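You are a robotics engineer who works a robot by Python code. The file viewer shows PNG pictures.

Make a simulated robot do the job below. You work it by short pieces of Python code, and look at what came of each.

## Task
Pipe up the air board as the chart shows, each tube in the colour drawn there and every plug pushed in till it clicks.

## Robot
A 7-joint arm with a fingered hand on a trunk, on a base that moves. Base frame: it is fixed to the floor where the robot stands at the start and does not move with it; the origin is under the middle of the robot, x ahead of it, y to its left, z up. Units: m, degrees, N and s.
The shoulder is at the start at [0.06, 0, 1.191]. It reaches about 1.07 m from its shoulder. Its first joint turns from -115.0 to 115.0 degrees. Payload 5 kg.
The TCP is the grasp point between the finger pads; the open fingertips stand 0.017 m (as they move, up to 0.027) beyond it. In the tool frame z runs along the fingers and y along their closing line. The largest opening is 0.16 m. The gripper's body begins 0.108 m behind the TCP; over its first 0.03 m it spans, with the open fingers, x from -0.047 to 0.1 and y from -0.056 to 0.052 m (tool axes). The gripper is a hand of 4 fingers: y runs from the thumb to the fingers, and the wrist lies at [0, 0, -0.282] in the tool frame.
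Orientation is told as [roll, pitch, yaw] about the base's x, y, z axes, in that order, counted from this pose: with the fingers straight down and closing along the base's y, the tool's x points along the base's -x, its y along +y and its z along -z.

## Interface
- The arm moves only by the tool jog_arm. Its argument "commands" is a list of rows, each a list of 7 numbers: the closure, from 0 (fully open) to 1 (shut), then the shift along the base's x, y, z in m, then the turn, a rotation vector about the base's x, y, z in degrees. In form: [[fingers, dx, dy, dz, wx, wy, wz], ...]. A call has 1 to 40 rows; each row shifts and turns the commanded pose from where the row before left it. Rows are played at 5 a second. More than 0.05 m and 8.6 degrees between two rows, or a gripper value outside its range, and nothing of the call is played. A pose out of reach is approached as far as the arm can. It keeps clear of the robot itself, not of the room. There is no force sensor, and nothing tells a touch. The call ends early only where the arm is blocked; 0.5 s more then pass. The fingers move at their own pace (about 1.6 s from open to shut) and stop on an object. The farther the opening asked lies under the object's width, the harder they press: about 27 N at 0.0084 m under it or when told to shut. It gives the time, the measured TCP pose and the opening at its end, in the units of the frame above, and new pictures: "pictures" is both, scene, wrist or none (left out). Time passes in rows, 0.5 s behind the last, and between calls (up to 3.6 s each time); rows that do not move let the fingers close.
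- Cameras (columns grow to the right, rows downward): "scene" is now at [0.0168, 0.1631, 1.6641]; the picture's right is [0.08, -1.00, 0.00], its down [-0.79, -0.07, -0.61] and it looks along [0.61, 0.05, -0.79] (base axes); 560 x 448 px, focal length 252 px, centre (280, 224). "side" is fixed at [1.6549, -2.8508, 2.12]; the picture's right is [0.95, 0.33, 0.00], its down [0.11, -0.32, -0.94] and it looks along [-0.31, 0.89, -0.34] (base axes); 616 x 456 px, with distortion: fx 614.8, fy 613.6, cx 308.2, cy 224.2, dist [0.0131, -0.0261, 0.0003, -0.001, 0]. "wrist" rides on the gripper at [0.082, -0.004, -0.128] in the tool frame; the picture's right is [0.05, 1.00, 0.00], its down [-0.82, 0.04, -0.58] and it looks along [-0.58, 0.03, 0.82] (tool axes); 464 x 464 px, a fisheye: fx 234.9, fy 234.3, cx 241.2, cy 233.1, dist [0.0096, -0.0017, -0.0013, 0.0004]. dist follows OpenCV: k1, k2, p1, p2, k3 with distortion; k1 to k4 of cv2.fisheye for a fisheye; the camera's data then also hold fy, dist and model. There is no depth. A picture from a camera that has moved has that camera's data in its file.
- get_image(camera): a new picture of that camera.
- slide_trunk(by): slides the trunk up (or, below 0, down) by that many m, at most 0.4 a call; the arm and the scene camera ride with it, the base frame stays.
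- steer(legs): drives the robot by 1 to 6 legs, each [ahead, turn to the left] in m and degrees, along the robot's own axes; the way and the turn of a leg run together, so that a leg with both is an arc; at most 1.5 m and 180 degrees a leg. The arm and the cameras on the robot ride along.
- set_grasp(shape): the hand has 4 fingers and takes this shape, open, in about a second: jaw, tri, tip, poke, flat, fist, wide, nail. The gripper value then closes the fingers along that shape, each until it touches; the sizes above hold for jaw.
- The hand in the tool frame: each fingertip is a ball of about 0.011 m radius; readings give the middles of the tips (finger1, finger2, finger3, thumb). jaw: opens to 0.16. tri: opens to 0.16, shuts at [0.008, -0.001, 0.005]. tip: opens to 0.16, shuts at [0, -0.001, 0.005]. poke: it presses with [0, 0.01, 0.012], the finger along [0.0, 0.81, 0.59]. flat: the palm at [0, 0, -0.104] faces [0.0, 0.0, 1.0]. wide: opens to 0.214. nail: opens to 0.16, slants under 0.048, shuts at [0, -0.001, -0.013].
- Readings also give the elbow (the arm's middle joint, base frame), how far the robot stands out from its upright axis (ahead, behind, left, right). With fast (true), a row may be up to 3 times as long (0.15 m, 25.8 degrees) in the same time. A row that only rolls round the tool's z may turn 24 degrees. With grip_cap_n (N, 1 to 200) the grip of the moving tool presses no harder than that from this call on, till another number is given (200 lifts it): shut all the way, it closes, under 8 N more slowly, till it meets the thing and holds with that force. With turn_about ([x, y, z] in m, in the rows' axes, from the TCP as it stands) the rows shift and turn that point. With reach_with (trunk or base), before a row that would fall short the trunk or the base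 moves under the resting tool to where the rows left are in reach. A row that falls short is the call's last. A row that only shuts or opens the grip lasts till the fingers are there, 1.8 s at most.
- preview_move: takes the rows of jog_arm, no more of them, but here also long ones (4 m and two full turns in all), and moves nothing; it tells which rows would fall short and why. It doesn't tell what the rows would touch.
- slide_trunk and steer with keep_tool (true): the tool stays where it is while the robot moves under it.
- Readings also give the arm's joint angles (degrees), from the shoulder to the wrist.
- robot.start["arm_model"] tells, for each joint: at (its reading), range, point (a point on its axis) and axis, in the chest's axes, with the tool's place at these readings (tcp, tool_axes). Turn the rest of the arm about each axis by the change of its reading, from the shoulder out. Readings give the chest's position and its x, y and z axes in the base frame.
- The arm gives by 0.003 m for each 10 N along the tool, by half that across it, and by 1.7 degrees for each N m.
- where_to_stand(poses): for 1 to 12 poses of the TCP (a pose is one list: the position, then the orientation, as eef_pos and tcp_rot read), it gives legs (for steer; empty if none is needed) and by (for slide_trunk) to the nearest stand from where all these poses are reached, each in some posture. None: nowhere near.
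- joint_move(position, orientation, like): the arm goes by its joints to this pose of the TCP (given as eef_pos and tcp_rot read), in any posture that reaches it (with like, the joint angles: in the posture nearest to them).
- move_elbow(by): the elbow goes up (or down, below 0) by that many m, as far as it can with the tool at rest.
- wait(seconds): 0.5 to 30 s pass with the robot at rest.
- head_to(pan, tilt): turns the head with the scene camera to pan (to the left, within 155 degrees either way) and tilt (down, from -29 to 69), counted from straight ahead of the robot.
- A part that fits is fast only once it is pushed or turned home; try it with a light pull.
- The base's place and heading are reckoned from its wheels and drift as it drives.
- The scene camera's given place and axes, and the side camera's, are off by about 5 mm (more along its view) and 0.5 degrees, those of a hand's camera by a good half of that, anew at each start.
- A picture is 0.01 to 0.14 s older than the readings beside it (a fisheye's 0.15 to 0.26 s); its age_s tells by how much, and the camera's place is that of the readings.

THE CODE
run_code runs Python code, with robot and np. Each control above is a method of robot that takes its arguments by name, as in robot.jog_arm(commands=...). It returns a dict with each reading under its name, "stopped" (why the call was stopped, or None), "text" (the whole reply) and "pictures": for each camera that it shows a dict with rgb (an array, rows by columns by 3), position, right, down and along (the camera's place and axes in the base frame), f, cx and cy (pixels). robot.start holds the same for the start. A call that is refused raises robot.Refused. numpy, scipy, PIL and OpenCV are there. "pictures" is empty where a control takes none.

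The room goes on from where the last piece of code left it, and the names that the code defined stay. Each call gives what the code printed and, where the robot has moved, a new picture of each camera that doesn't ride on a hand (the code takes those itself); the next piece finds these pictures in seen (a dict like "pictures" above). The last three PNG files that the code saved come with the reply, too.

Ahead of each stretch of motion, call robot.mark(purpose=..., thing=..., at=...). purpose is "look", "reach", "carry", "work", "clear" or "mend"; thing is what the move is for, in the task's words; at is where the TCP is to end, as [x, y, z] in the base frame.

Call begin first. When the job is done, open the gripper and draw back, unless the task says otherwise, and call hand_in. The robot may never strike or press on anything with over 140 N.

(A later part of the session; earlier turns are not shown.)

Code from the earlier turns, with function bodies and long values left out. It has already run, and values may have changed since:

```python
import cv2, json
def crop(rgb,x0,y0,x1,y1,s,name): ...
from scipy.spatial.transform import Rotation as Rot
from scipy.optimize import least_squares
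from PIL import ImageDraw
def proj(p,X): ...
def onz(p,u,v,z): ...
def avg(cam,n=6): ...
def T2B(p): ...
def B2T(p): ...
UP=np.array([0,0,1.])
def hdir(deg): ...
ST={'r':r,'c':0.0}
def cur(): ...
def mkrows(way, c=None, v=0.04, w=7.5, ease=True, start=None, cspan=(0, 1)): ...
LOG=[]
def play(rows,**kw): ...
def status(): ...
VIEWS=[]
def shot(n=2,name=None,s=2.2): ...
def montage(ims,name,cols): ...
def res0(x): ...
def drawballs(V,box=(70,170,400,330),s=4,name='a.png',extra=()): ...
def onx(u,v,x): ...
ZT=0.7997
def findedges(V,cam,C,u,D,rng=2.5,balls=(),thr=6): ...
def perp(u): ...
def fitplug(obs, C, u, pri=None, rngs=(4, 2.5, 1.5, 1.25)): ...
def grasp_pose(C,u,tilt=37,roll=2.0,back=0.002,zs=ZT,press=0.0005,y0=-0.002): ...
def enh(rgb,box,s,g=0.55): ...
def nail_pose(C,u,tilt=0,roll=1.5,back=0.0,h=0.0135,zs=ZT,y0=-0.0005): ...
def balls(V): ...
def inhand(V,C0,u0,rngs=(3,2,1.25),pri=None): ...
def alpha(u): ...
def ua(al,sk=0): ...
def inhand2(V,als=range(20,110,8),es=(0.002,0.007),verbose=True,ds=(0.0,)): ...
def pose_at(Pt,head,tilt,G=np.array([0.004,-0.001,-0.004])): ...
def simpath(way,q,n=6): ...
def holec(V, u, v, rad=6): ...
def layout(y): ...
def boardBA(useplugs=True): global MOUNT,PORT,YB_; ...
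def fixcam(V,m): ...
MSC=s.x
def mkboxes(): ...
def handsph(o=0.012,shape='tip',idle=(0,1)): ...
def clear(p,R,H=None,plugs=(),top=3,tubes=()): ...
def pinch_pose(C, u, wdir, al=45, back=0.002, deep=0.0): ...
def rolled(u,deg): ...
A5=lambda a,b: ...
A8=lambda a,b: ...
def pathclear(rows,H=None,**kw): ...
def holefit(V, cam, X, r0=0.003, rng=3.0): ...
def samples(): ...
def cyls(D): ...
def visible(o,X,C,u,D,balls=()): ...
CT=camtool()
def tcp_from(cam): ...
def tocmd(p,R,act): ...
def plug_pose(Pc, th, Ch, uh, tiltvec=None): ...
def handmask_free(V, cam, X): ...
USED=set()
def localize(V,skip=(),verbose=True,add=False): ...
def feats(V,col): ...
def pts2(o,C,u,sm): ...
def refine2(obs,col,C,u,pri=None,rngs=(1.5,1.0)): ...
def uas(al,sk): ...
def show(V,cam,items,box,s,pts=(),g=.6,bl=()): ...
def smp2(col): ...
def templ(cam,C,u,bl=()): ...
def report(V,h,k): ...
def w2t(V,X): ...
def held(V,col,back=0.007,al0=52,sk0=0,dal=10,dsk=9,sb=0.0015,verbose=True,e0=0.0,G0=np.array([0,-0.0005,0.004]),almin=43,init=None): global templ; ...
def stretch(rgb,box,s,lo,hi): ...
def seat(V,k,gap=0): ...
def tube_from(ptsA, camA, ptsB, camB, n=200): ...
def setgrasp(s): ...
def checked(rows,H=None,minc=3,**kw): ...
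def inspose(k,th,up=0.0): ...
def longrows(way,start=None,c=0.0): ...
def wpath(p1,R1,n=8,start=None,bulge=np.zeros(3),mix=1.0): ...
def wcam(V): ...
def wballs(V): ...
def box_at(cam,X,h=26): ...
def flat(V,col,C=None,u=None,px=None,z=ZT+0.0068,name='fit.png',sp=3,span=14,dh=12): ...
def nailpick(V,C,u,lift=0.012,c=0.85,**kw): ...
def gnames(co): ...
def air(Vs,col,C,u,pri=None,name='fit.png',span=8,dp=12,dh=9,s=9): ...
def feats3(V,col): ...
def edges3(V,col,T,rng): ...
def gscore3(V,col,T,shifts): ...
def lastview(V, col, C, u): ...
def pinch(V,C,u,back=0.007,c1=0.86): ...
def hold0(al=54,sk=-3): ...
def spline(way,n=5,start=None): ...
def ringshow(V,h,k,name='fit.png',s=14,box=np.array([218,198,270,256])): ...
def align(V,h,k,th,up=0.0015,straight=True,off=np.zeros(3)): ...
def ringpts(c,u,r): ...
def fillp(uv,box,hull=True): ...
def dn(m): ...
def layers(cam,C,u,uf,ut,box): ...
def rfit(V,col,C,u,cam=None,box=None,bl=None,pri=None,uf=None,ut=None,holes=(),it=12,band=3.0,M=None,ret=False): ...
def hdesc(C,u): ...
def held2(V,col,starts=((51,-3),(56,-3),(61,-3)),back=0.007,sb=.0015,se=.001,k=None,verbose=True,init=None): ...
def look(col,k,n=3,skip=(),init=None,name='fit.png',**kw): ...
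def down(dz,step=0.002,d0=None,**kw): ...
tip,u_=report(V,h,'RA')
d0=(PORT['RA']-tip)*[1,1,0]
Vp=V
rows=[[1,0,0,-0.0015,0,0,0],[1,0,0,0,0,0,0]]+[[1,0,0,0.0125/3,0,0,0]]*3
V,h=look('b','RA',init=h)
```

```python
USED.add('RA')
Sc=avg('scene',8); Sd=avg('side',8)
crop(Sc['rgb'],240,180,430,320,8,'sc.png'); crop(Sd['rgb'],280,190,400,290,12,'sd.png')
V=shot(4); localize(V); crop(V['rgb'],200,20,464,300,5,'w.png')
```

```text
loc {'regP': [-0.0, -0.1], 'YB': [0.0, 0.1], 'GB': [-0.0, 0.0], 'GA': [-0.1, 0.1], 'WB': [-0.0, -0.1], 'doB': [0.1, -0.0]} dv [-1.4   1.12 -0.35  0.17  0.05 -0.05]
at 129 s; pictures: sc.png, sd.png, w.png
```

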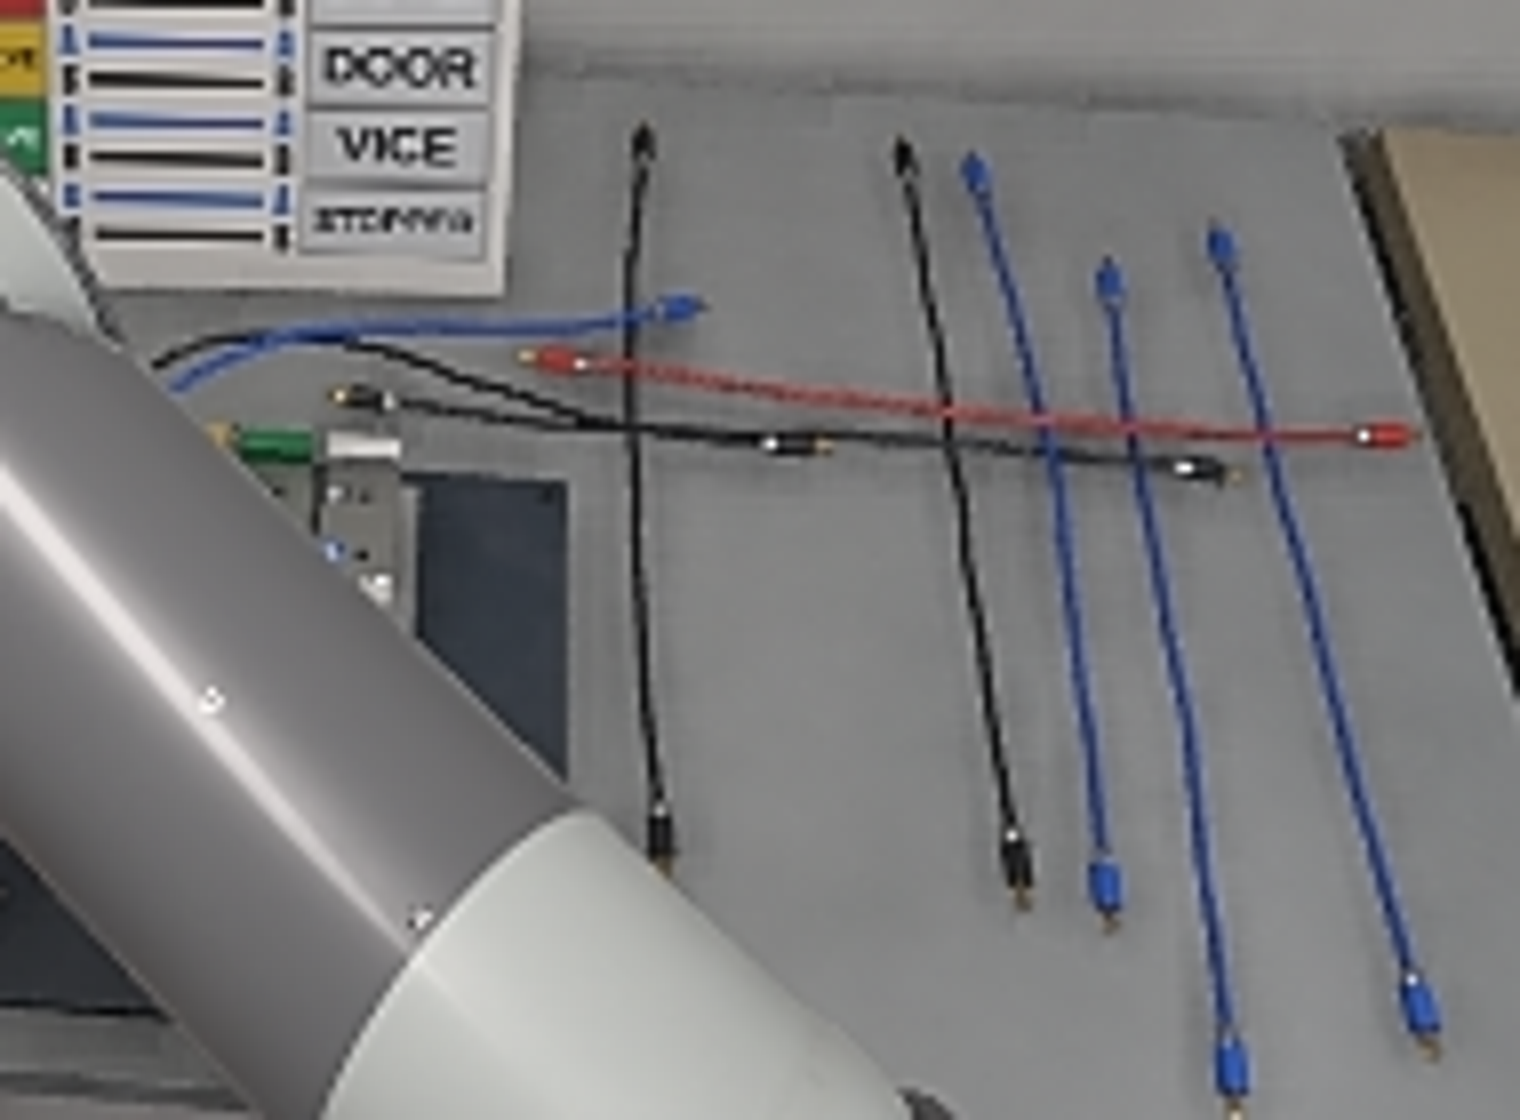

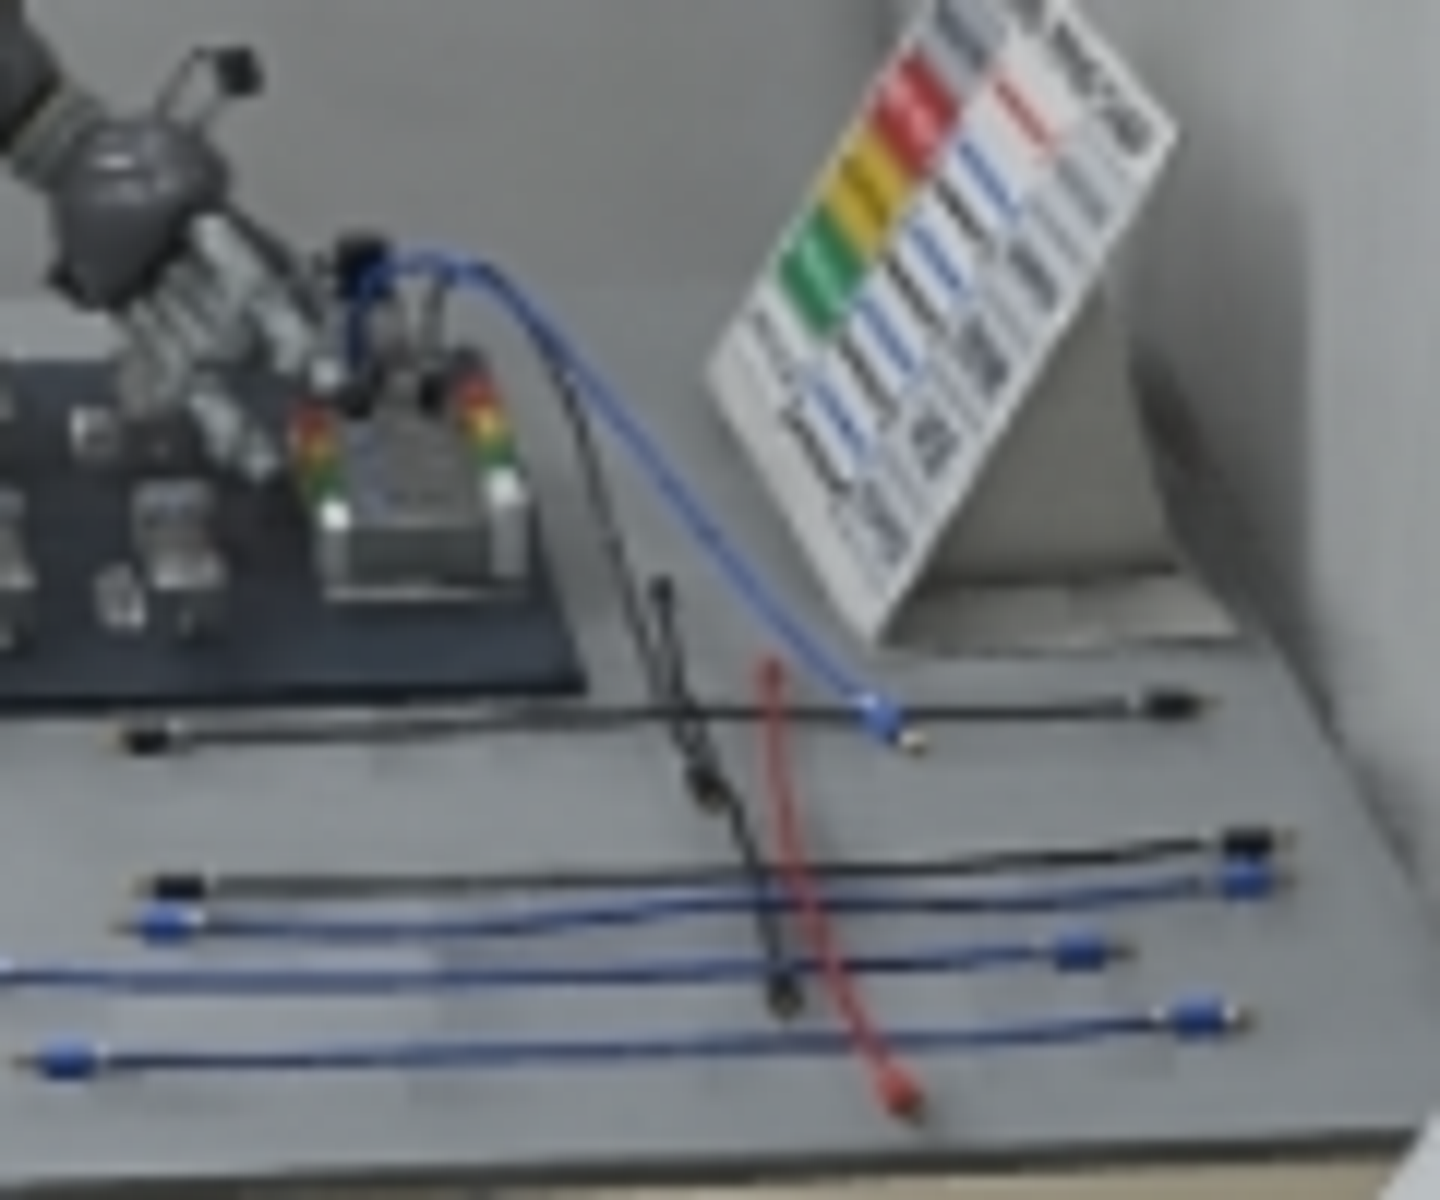

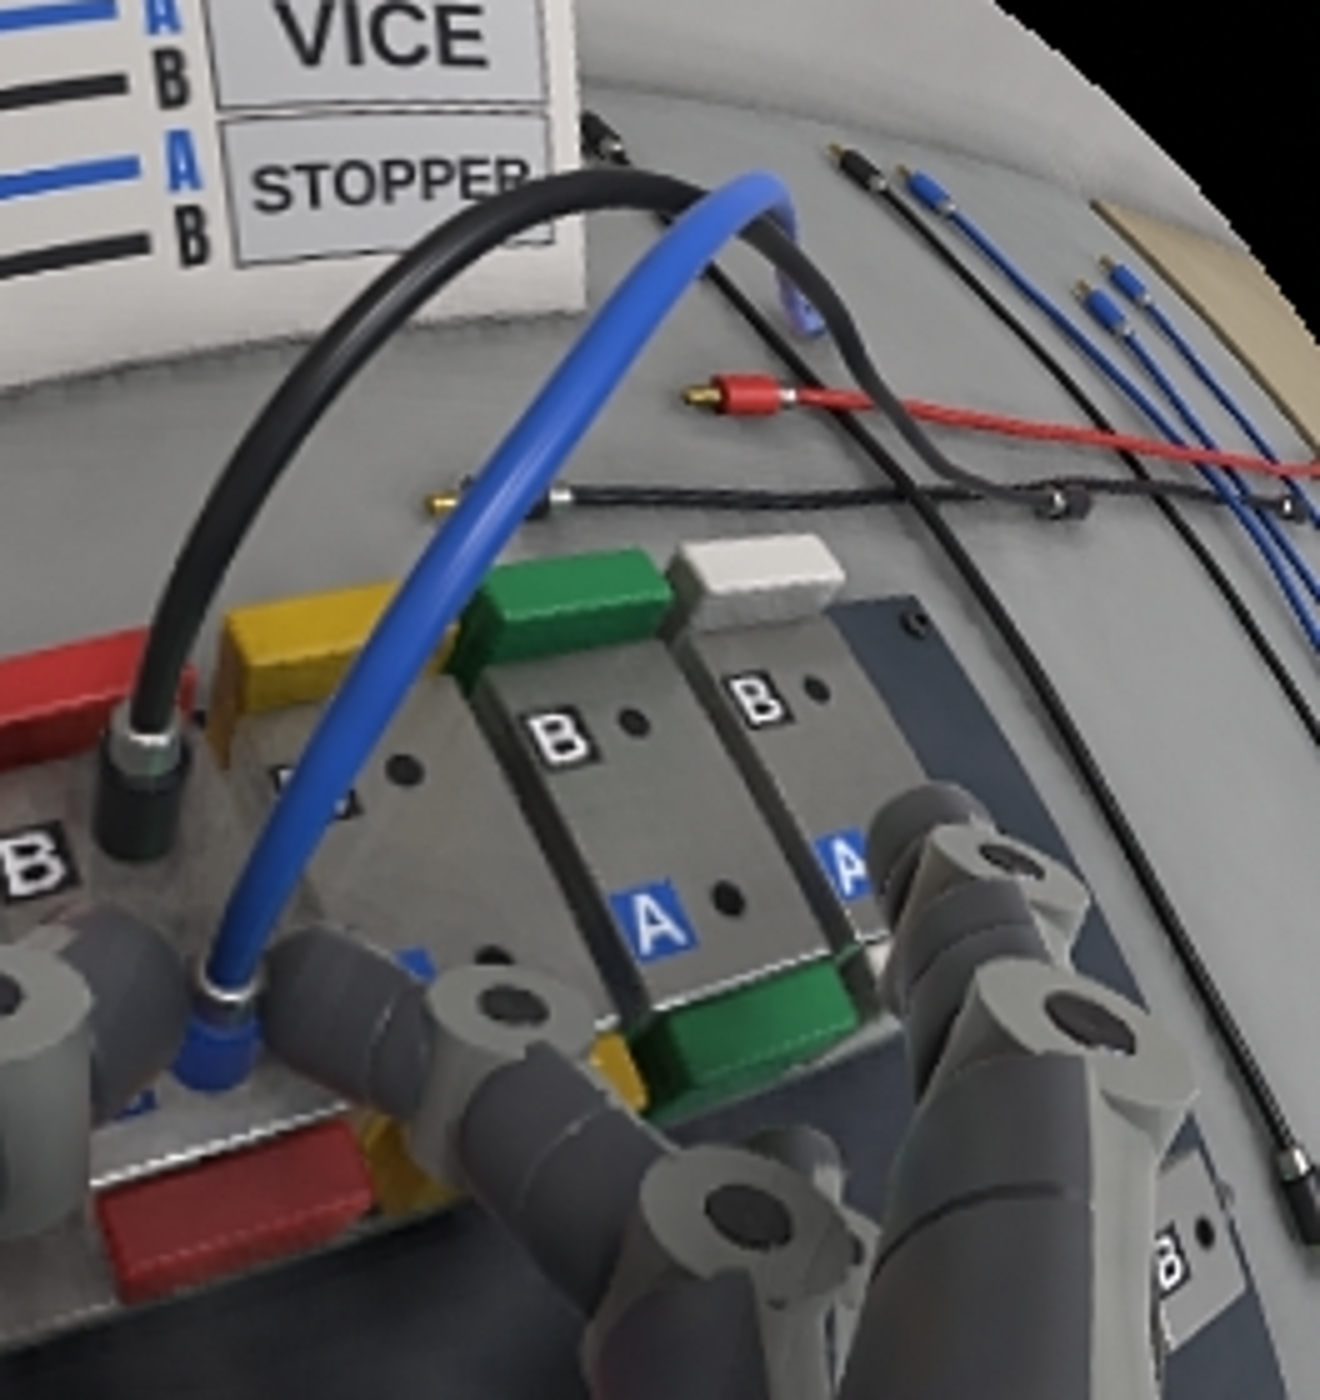

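```python
cSc=fixcam(Sc,MSC)
def PXs(pts,org,s): return [((x+.5)/s-.5+org[0],(y+.5)/s-.5+org[1]) for x,y in pts]
b1s=PXs([(175,388),(215,360),(260,342),(310,333),(380,330),(480,328),(560,326),(620,319),(660,311),(685,307)],(240,180),8)
b1d=PXs([(355,360),(362,290),(395,258),(450,258),(500,285),(560,360),(640,455),(720,555),(800,650),(860,700),(885,720),(915,745)],(280,190),12)
k2s=PXs([(155,365),(200,345),(260,337),(340,342),(400,360),(470,385),(550,408),(630,428),(720,440),(770,443),(795,444)],(240,180),8)
k2d=PXs([(432,380),(437,300),(460,268),(500,283),(545,340),(580,430),(612,540),(645,650),(680,745),(708,790),(715,805)],(280,190),12)
for nm,a,b in (('RBplug',None,None),):
    print('side check',(proj(Sd,PORT['RB']+UP*.011)-(280,190)+.5)*12,(proj(Sd,PORT['RA']+UP*.011)-(280,190)+.5)*12)
Tb1=tube_from(b1s,cSc,b1d,Sd); Tk2=tube_from(k2s,cSc,k2d,Sd)
print(np.round(B2T(Tb1),3)); print(np.round(B2T(Tk2),3))
for nm,q in dict(redL=(555,358),redR=(1390,435),kxL=(365,398),kxR=(1208,469),k2f=(795,444),b1f=(682,307),k1f=(642,147),k1n=(661,835),k3n=(1017,862),b2n=(1105,885),b3n=(1232,1065),b4n=(1420,1008)).items():
    print(nm,np.round(B2T(onz(cSc,*PXs([q],(240,180),8)[0],0.807)),3))
```

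```text
side check [440.5776 356.9006] [367.0243 358.7914]
[[ 0.717  0.273  0.932]
 [ 0.922  0.286  0.688]
 [ 0.954  0.258  0.669]
 [ 0.95   0.223  0.685]
 [ 0.943  0.174  0.705]
 [ 0.931  0.108  0.731]
 [ 0.923  0.056  0.752]
 [ 0.918  0.019  0.768]
 [ 0.916 -0.005  0.779]
 [ 0.914 -0.02   0.786]]
[[ 0.74   0.288  0.918]
 [ 0.743  0.263  0.93 ]
 [ 0.741  0.23   0.942]
 [ 0.734  0.188  0.954]
 [ 0.733  0.156  0.951]
 [ 0.762  0.117  0.896]
 [ 0.769  0.071  0.871]
 [ 0.775  0.024  0.85 ]
 [ 0.679 -0.004  0.977]
 [ 0.778 -0.057  0.842]
 [ 0.777 -0.071  0.844]]
redL [0.854 0.064 0.807]
redR [ 0.846 -0.435  0.807]
kxL [0.812 0.177 0.807]
kxR [ 0.81  -0.322  0.807]
k2f [ 0.804 -0.08   0.807]
b1f [ 0.902 -0.014  0.807]
k1f [1.038 0.01  0.807]
k1n [0.548 0.002 0.807]
k3n [ 0.551 -0.18   0.807]
b2n [ 0.542 -0.224  0.807]
b3n [ 0.455 -0.272  0.807]
b4n [ 0.493 -0.37   0.807]
at 129 s; pictures: none, as the robot has not moved
```

```python
def seg_d(P,q):
    a,b=P[:-1],P[1:]; d=b-a; t=np.clip(((q[:,None]-a)*d).sum(2)/np.maximum((d*d).sum(1),1e-9),0,1); return np.linalg.norm(a+t[...,None]*d-q[:,None],axis=2).min(1)
def curve(k,end,obs,L=0.455,N=16,hgt=0.09):
    A=PORT[k]+UP*0.029; s=np.linspace(0,1,N+1)[1:]; P0=A+(end-A)*(s**1.3)[:,None]+UP*(hgt*np.sin(np.pi*s**.65))[:,None]
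    def res(x):
        P=np.r_[[A-UP*L/N,A],x.reshape(-1,3)]; r=[(np.linalg.norm(np.diff(P[1:],axis=0),axis=1)-L/N)/.003,(np.diff(P,2,axis=0)/.007).ravel(),(P[-1]-end)/.004,np.minimum(P[2:,2]-ZT-.003,0)/.002]
        for cam,pts,sg in obs: r.append(seg_d(proj(cam,P),np.array(pts))/sg)
        return np.concatenate(r)
    o=least_squares(res,P0.ravel(),max_nfev=60); return np.r_[[A],o.x.reshape(-1,3)]
def dens(P,n=4): return np.array([P[i]+(P[i+1]-P[i])*f for i in range(len(P)-1) for f in np.arange(n)/n]+[P[-1]])
b1w=PXs([(235,980),(290,830),(360,680),(450,540),(560,400),(650,275),(720,205),(765,183),(788,215),(793,280),(805,315)],(200,20),5)
k2w=PXs([(150,725),(175,610),(240,480),(320,360),(420,255),(520,200),(610,183),(700,205),(780,255),(840,330),(890,410),(950,470),(1020,495),(1060,500)],(200,20),5)
Tb1=curve('RA',T2B([0.902,-0.014,0.809]),[(cSc,b1s,.5),(V['cam'],b1w,1.5),(Sd,b1d[:-1],1.5)])
Tk2=curve('RB',T2B([0.804,-0.08,0.809]),[(cSc,k2s,.5),(V['cam'],k2w,1.5),(Sd,k2d[:-1],1.5)])
print(np.round(B2T(Tb1),3).T); print(np.round(B2T(Tk2),3).T)
TUB=[('b1',dens(Tb1)),('k2',dens(Tk2))]
Cr=T2B([0.854,0.064,0.8068])
for hd in (110,290):
    for tl in (0,):
        p,R=nail_pose(Cr,hdir(hd),roll=1.5); print(hd,clear(p,R,handsph(0.024,'nail',idle=(0,)),tubes=TUB,top=6))
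```

```text
[[ 0.671  0.678  0.691  0.704  0.722  0.737  0.752  0.766  0.781  0.795  0.81   0.824  0.838  0.854  0.869  0.885  0.901]
 [ 0.315  0.307  0.292  0.27   0.248  0.224  0.201  0.18   0.16   0.139  0.118  0.096  0.075  0.053  0.031  0.008 -0.015]
 [ 0.886  0.913  0.934  0.948  0.957  0.956  0.945  0.93   0.914  0.898  0.884  0.869  0.854  0.841  0.828  0.818  0.808]]
[[ 0.709  0.717  0.727  0.737  0.744  0.75   0.757  0.763  0.768  0.772  0.776  0.78   0.782  0.786  0.791  0.797  0.803]
 [ 0.316  0.307  0.29   0.269  0.242  0.214  0.188  0.163  0.139  0.114  0.088  0.062  0.034  0.005 -0.023 -0.052 -0.079]
 [ 0.886  0.912  0.931  0.946  0.95   0.942  0.93   0.914  0.897  0.88   0.865  0.852  0.841  0.832  0.824  0.816  0.807]]
110 [(-10.3, 'k2', 'f22'), (-5.0, 'plate', 'f30'), (0.9, 'table', 'th0'), (3.3, 'b1', 'f32'), (14.0, 'chart1', 'thk2'), (14.0, 'chart2', 'thk2')]
290 [(-14.4, 'k2', 'th2'), (-14.1, 'chart2', 'f1k2'), (-10.6, 'chart1', 'f1k1'), (-10.6, 'chart3', 'f1k1'), (-5.8, 'chart0', 'f1k1'), (-5.1, 'chart4', 'f10')]
at 129 s; pictures: none, as the robot has not moved
```

```python
crop(Sc['rgb'],380,180,560,360,8,'sc.png'); crop(Sd['rgb'],255,250,455,330,7.5,'sd.png')
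print(len(VIEWS))
```

```text
59
at 129 s; pictures: sc.png, sd.png
```

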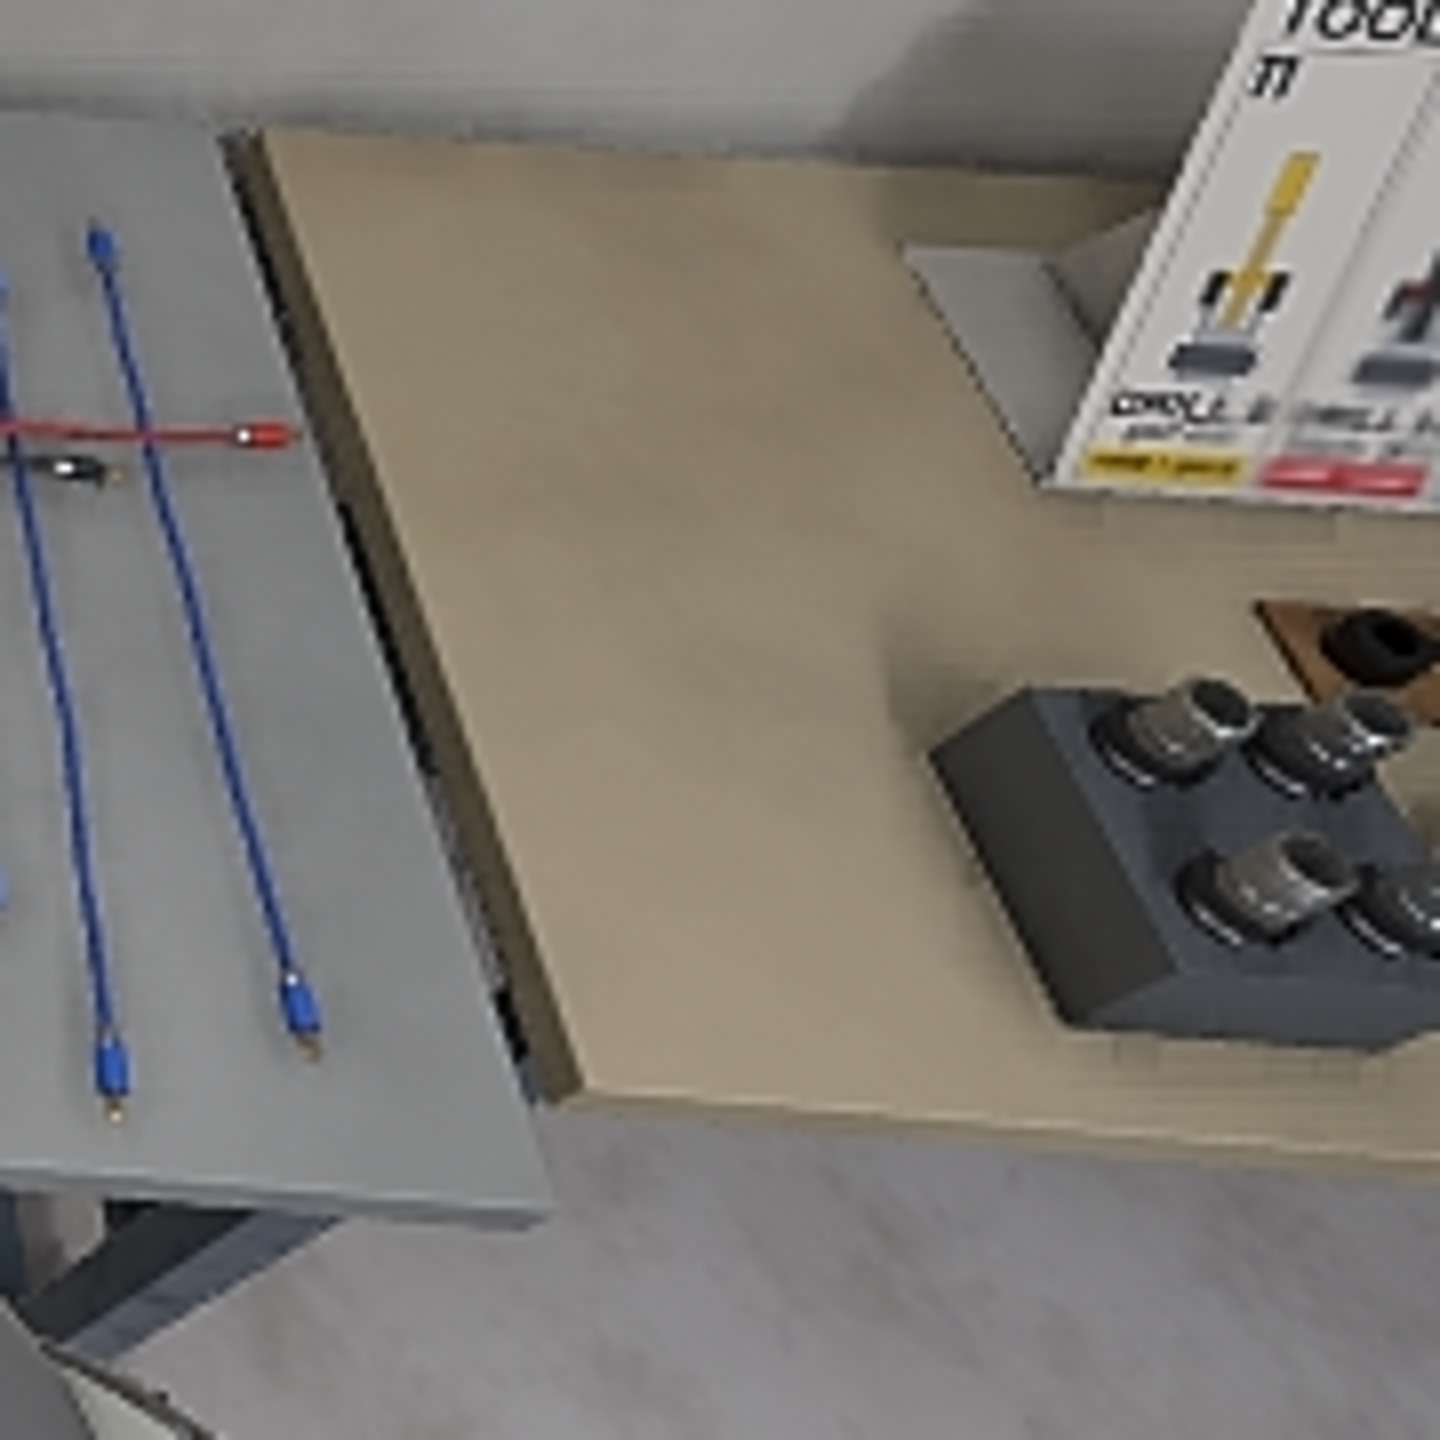

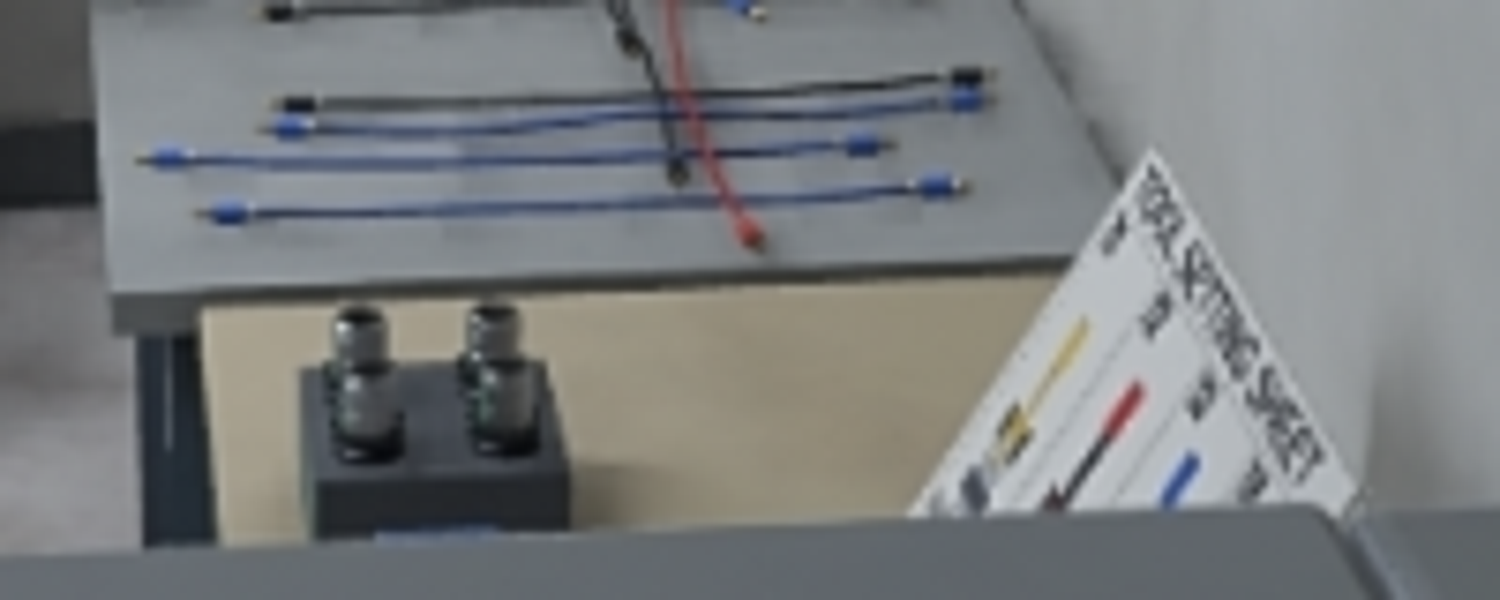

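```python
def release(dn_=0.0025,c=0.85):
    play([[c,0,0,-dn_,0,0,0],[c,0,0,0,0,0,0]])
Cr=T2B([0.846,-0.435,0.8068]); ur=hdir(301)
pn,Rn=nail_pose(Cr,ur); STEP=T2B([0.12,0,0])
p,R=ST['cmd']; p=p-UP*0.0025
back=(p-R[:,2]*0.05,R)
way=spline([back,pose_at([0.575,0.24,0.97],200,-36),pose_at([0.62,-0.10,0.97],252,-10),(pn-STEP+UP*0.05,Rn)],start=(p,R))
robot.mark(purpose='clear',thing='blue plug in red valve port A',at=[float(x) for x in back[0]])
ST0=ST['cmd']; rows=mkrows(way,v=0.045,w=8,start=(p,R))
for r_ in rows: r_[0]=0.85
rows=[[0.85,0,0,-0.0025,0,0,0],[0.85,0,0,0,0,0,0]]+rows
print(pathclear(rows[:2],H=handsph(0.024),plugs={'RB'}))
pp,RR=ST['cmd']
for i,row in enumerate(rows):
    pp=pp+row[1:4]; RR=Rot.from_rotvec(np.radians(row[4:7])).as_matrix()@RR
    if i<9: print(i,np.round(B2T(pp),3),clear(pp,RR,handsph(0.024),plugs=USED,tubes=TUB,top=2))
print(len(rows),robot.preview_move(commands=rows)['text'][:200])
```

```text
((5.5, 'valves', 'thn'), 0)
0 [0.666 0.315 0.881] [(3.0, 'plug RA', 'th0'), (5.5, 'valves', 'thn')]
1 [0.666 0.315 0.881] [(3.0, 'plug RA', 'th0'), (5.5, 'valves', 'thn')]
2 [0.65  0.322 0.894] [(13.0, 'plug RA', 'th0'), (14.0, 'doAh', 'f30')]
3 [0.617 0.324 0.92 ] [(35.9, 'plug RA', 'thn'), (36.8, 'doAh', 'f30')]
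4 [0.595 0.301 0.941] [(50.0, 'plug RA', 'thn'), (58.1, 'doAh', 'f30')]
5 [0.582 0.27  0.954] [(70.6, 'plug RA', 'thn'), (77.0, 'dobar', 'f30')]
6 [0.574 0.237 0.965] [(83.6, 'doBh', 'f30'), (88.0, 'dobar', 'f30')]
7 [0.569 0.201 0.973] [(92.5, 'doBh', 'f30'), (97.6, 'dobar', 'f30')]
8 [0.567 0.161 0.98 ] [(107.6, 'doBh', 'f30'), (112.1, 'dorod', 'f30')]
24 every row is in reach
fingertips at the last pose, as now bent (base frame): [[0.906, -0.04, 0.849], [0.851, -0.108, 0.844], [0.935, -0.093, 0.847], [0.825, -0.124, 0.846]]
at 129 s; pictures: scene, side
```

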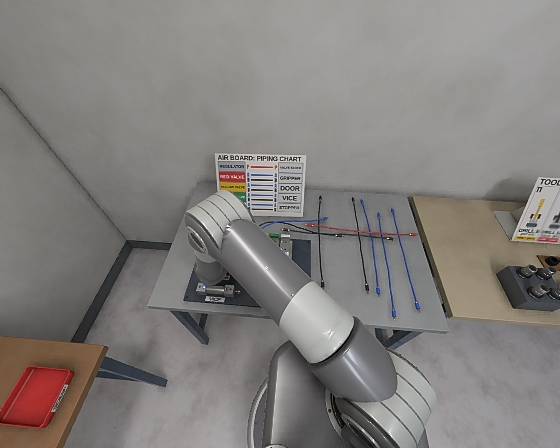

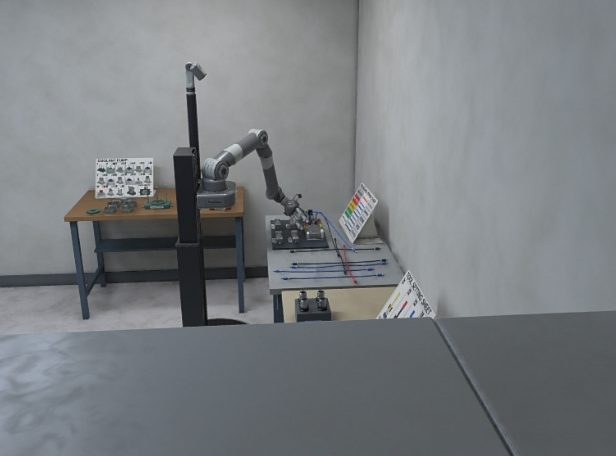

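```python
def letgo(thing,dist=0.05,unload=0.0025,c=0.85,d=None):
    p,R=ST['cmd']; d=-R[:,2]*dist if d is None else d
    robot.mark(purpose='clear',thing=thing,at=[float(x) for x in p+d])
    rows=[[1,0,0,-unload,0,0,0],[c,0,0,0,0,0,0]]+[[c]+list(map(float,d*f))+[0,0,0] for f in (.2,.4,.4)]
    play(rows); status()
letgo('blue plug in red valve port A')
robot.mark(purpose='reach',thing='right plug of the red tube',at=[float(x) for x in pn])
way=spline([pose_at([0.58,0.22,0.965],203,-34),pose_at([0.63,-0.12,0.96],255,-9),(pn-STEP+UP*0.05,Rn)])
rows=mkrows(way,v=0.048,w=8.3)
if checked(rows,H=handsph(0.024),plugs=USED,tubes=TUB):
    play(rows); setgrasp('nail'); status(); V=shot(3,'w.png')
```

```text
t 131.6 tcp [0.4489 0.5509 0.9099] T [0.6285 0.3317 0.9099] rot [3.9, 54.3, -173.6] open 0.0237 | meas-cmd mm [-0.7  1.8 -0.3] deg [-0.18  0.04 -0.13] q [-55.4, 63.3, 1.6, 100.3, 106.3, -63.1, 83.8]
rows 20 clear ((28.3, 'plug RA', 'thn'), 0) every row is in reach
t 137.0 tcp [ 0.8376 -0.1163  0.8507] T [ 0.7256 -0.4343  0.8507] rot [1.5, 0.0, -59.1] open 0.16 | meas-cmd mm [-1.4  0.   0.5] deg [ 0.  -0.  -0.1] q [44.8, 79.8, 21.5, 50.0, -42.1, 61.7, -49.9]
at 137 s; pictures: scene, side, w.png
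```

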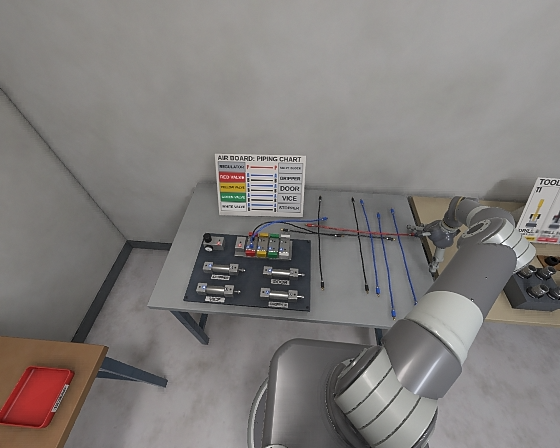

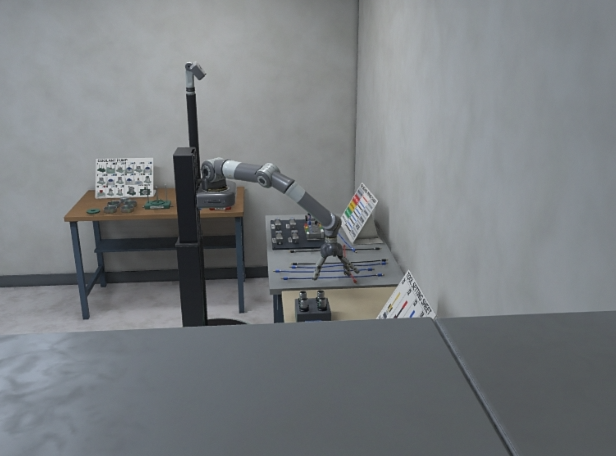

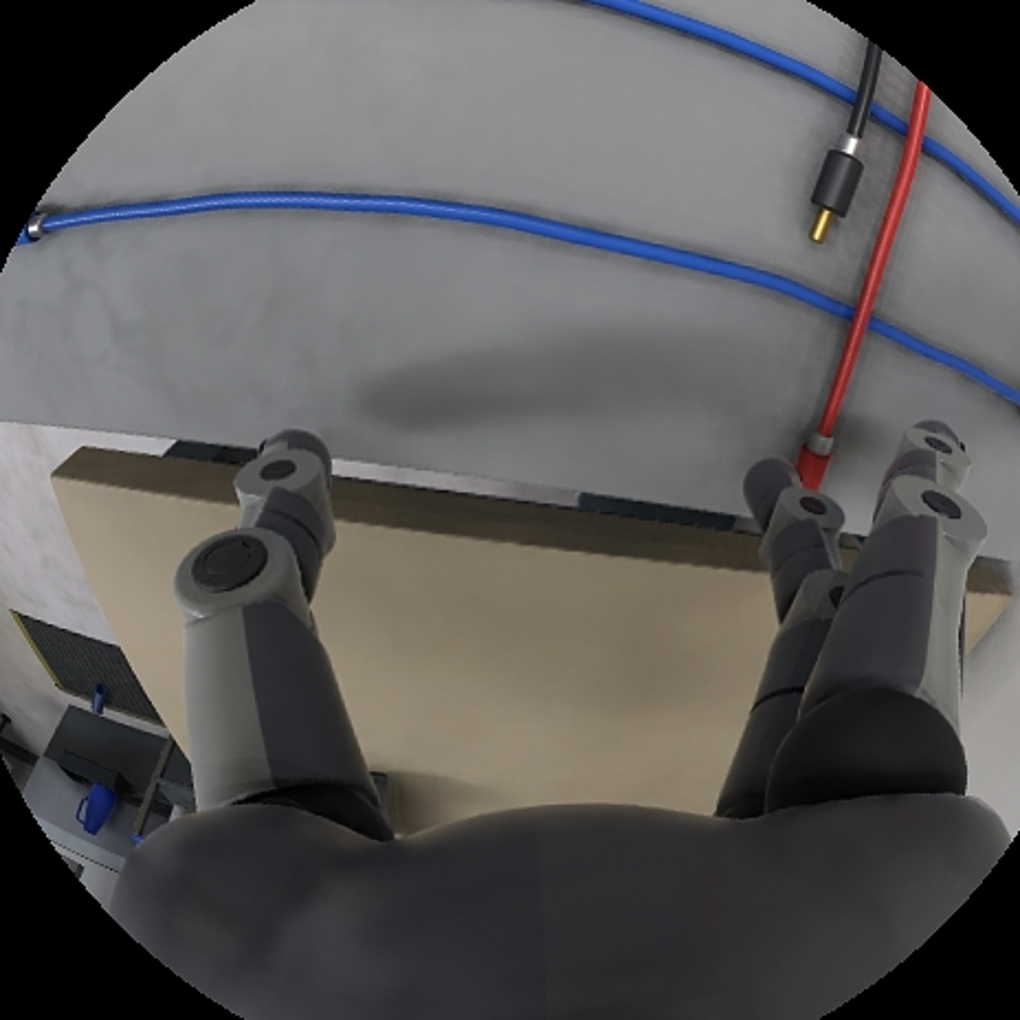

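```python
Sc0=avg('scene',8); b0=np.array(ST['r']['robot x, y, heading']); V0=V
r=robot.steer(legs=[[0.12,0]]); ST['r']=r; print(r['stopped'],r['robot x, y, heading'],b0)
ST['cmd']=cur(); status(); V=shot(3,'w.png'); Sc=avg('scene',8)
```

```text
None [0.1868, 0.0609, 23.2] [ 0.0759  0.017  22.9   ]
t 138.5 tcp [ 0.9521 -0.0679  0.8495] T [ 0.8499 -0.4345  0.8495] rot [1.4, -0.1, -58.9] open 0.1584 | meas-cmd mm [0. 0. 0.] deg [0. 0. 0.] q [44.8, 79.9, 21.5, 49.9, -42.1, 61.8, -50.0]
at 139 s; pictures: scene, side, w.png
```

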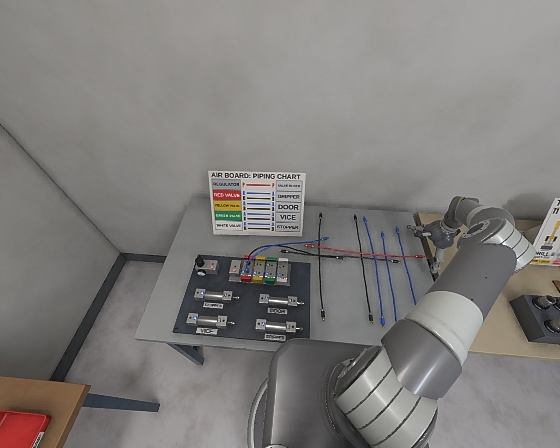

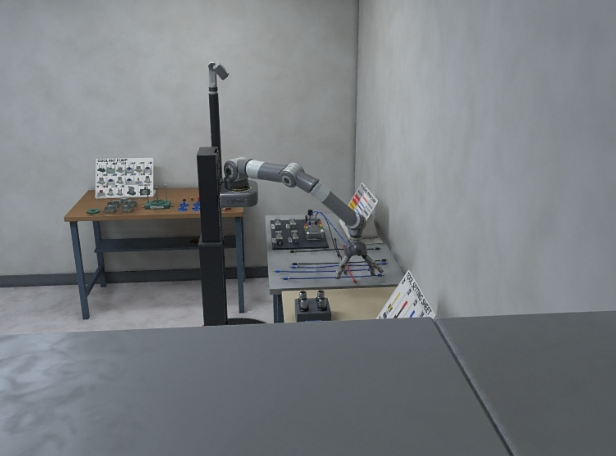

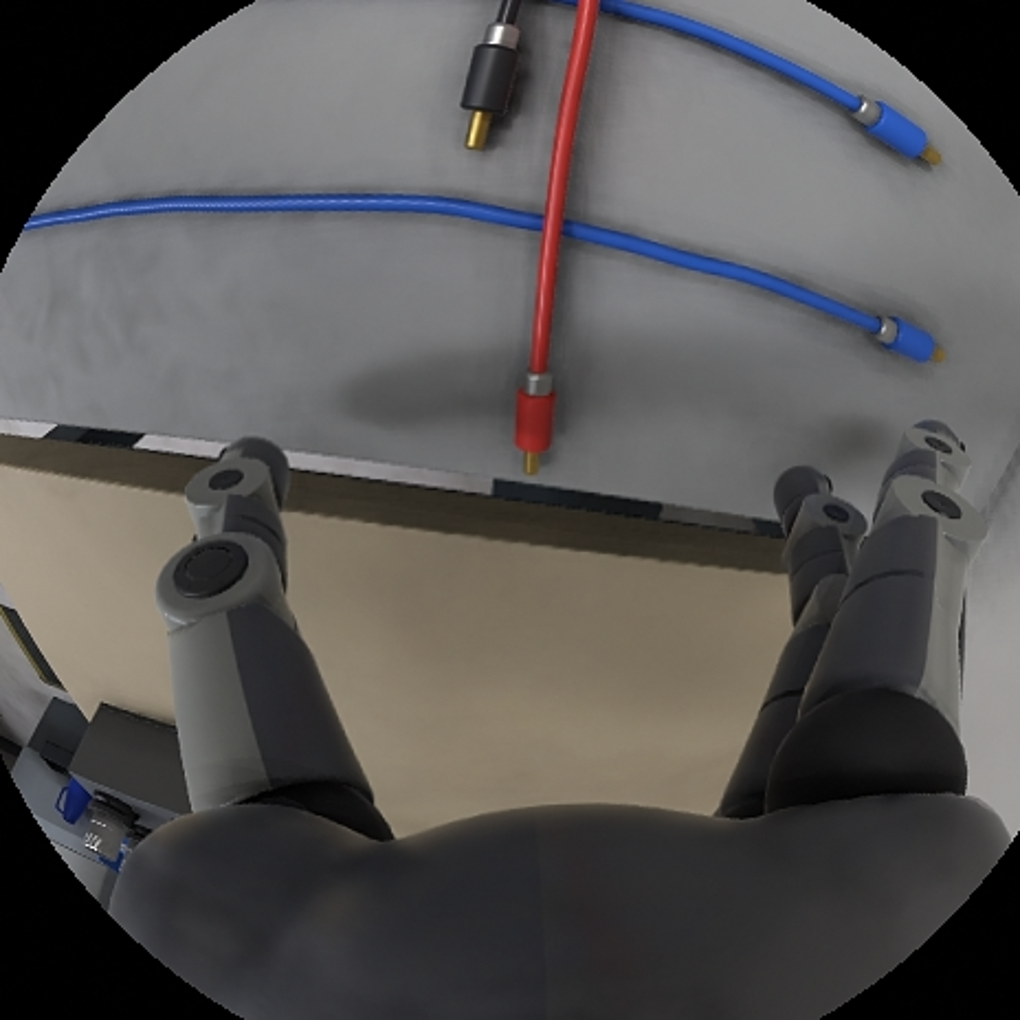

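```python
def rect(Sv,c,z,h=0.04,res=0.001):
    cam=fixcam(Sv,MSC); g=np.arange(-h,h+1e-9,res); A,B=np.meshgrid(c[0]+g,c[1]+g,indexing='ij'); uv=proj(cam,T2B(np.stack([A,B,0*A+z],-1))).astype(np.float32)
    return cv2.remap(Sv['rgb'].astype(np.float32),uv[...,0],uv[...,1],cv2.INTER_CUBIC)
def drift(S0,S1,spots):
    out=[]
    for c,z,h in spots:
        a=rect(S0,c,z,h); b=rect(S1,c,z,h+0.012); m=cv2.matchTemplate(b,a,cv2.TM_CCOEFF_NORMED); i,j=np.unravel_index(m.argmax(),m.shape)
        f=lambda p,q,r_:.5*(p-r_)/(p-2*q+r_)
        if 0<i<m.shape[0]-1 and 0<j<m.shape[1]-1:
            d=(i-12+f(m[i-1,j],m[i,j],m[i+1,j]),j-12+f(m[i,j-1],m[i,j],m[i,j+1])); print(c,np.round(d,1),round(float(m.max()),2)); out.append((c,d))
    return out
dr=drift(Sc0,Sc,[((0.548,0.002),.806,.03),((0.548,-0.2),.806,.04),((0.455,-0.272),.806,.03),((1.038,0.01),.806,.03),((1.03,-0.19),.806,.04),((0.76,0.055),.811,.025),((0.435,0.565),.811,.025),((0.76,0.565),.811,.015),((0.69,0.19),.857,.025)])
Cr,ur=flat(V,'r',px=[(530,474),(540,375)])
Ck0,_=flat(V0,'k',px=[(816,243),(853,136)],name=None); Ck,uk=flat(V,'k',px=[(475,150),(505,27)],name=None)
print(LOG[-1][1],ST['cmd'][0])
```

```text
(0.548, 0.002) [ 0.5 -0.4] 0.91
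(0.548, -0.2) [ 0.1 -0.9] 0.95
(1.038, 0.01) [ 1.2 -0.6] 0.91
(1.03, -0.19) [ 1.6 -1.1] 0.91
(0.76, 0.055) [ 0.7 -0.8] 0.96
(0.435, 0.565) [0.8 0.5] 0.98
(0.76, 0.565) [ 2.4 -1.4] 0.92
(0.69, 0.19) [ 1.8 -0.2] 0.8
flat: T [ 0.8479 -0.4286  0.8064] head 300.6 pitch 2.1 score 46 rms 0.40 n 89
flat: T [ 0.8119 -0.3159  0.8068] head 288.6 pitch 1.1 score 48 rms 0.40 n 77
flat: T [ 0.8122 -0.317   0.8063] head 291.8 pitch 2.3 score 42 rms 0.55 n 76
[ 0.839  -0.1163  0.8502] [ 0.9521 -0.0679  0.8495]
at 139 s; pictures: fit.png
```

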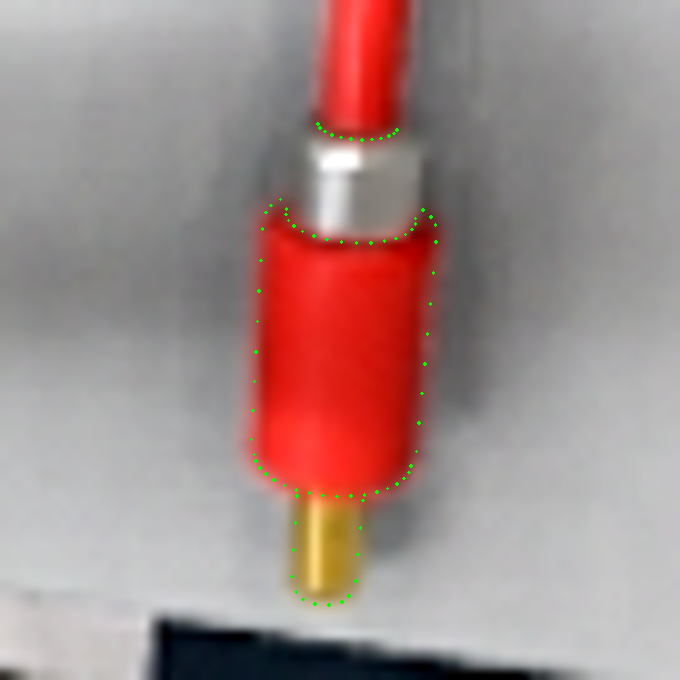

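```python
ST['cmd']=(np.r_[ST['cmd'][0][:2],0.8502],ST['cmd'][1])
def nailpick(V,C,u,lift=0.008,c=0.85,dz=0.0,**kw):
    u=u*[1,1,0]; u/=np.linalg.norm(u); p,R=nail_pose(C,u,**kw); pc,Rc=tocmd(p,R,tcp_from(wcam(V))); pc[2]=p[2]+dz
    p0,Ra=ST['cmd']; hs=0.028 if ST['c']<0.7 else 0.016
    n=max(int(np.ceil(abs(c-ST['c'])*8)),int(np.ceil(np.linalg.norm(pc+UP*hs-p0)/0.02)),int(np.ceil(np.degrees(Rot.from_matrix(Rc@Ra.T).magnitude())/6)),1)
    d=(pc+UP*hs-p0)/n; w=np.degrees(Rot.from_matrix(Rc@Ra.T).as_rotvec())/n
    rows=[[c]+list(map(float,d))+list(map(float,w)) for i in range(n)]
    m=3 if hs>0.02 else 2; rows+=[[c,0,0,-hs*f,0,0,0] for f in ((.4,.35,.25) if m==3 else (.55,.45))]
    t=robot.preview_move(commands=rows)['text']; assert t.startswith('every'),t
    play(rows); status()
    play([[1,0,0,0,0,0,0]],grip_cap_n=5); print('shut',ST['r']['opening'])
    n=int(np.ceil(lift/0.008)); play([[1,0,0,lift/n,0,0,0]]*n); status()
nailpick(V,Cr,ur,lift=0.016)
V=shot(2,'w.png')
```

```text
t 141.1 tcp [ 0.9482 -0.0633  0.7992] T [ 0.8481 -0.4288  0.7992] rot [1.4, 0.0, -59.5] open 0.0279 | meas-cmd mm [-1.7  0.  -1. ] deg [ 0.12  0.26 -0.04] q [43.5, 85.7, 20.7, 45.3, -41.5, 59.8, -49.3]
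shut 0.0074
t 143.5 tcp [ 0.9472 -0.0646  0.8162] T [ 0.8467 -0.4296  0.8162] rot [1.6, -0.1, -59.5] open 0.0068 | meas-cmd mm [-2.7 -1.3 -0. ] deg [ 0.13  0.04 -0.04] q [43.9, 83.3, 20.7, 48.0, -41.3, 59.5, -48.8]
at 144 s; pictures: scene, side, w.png
```

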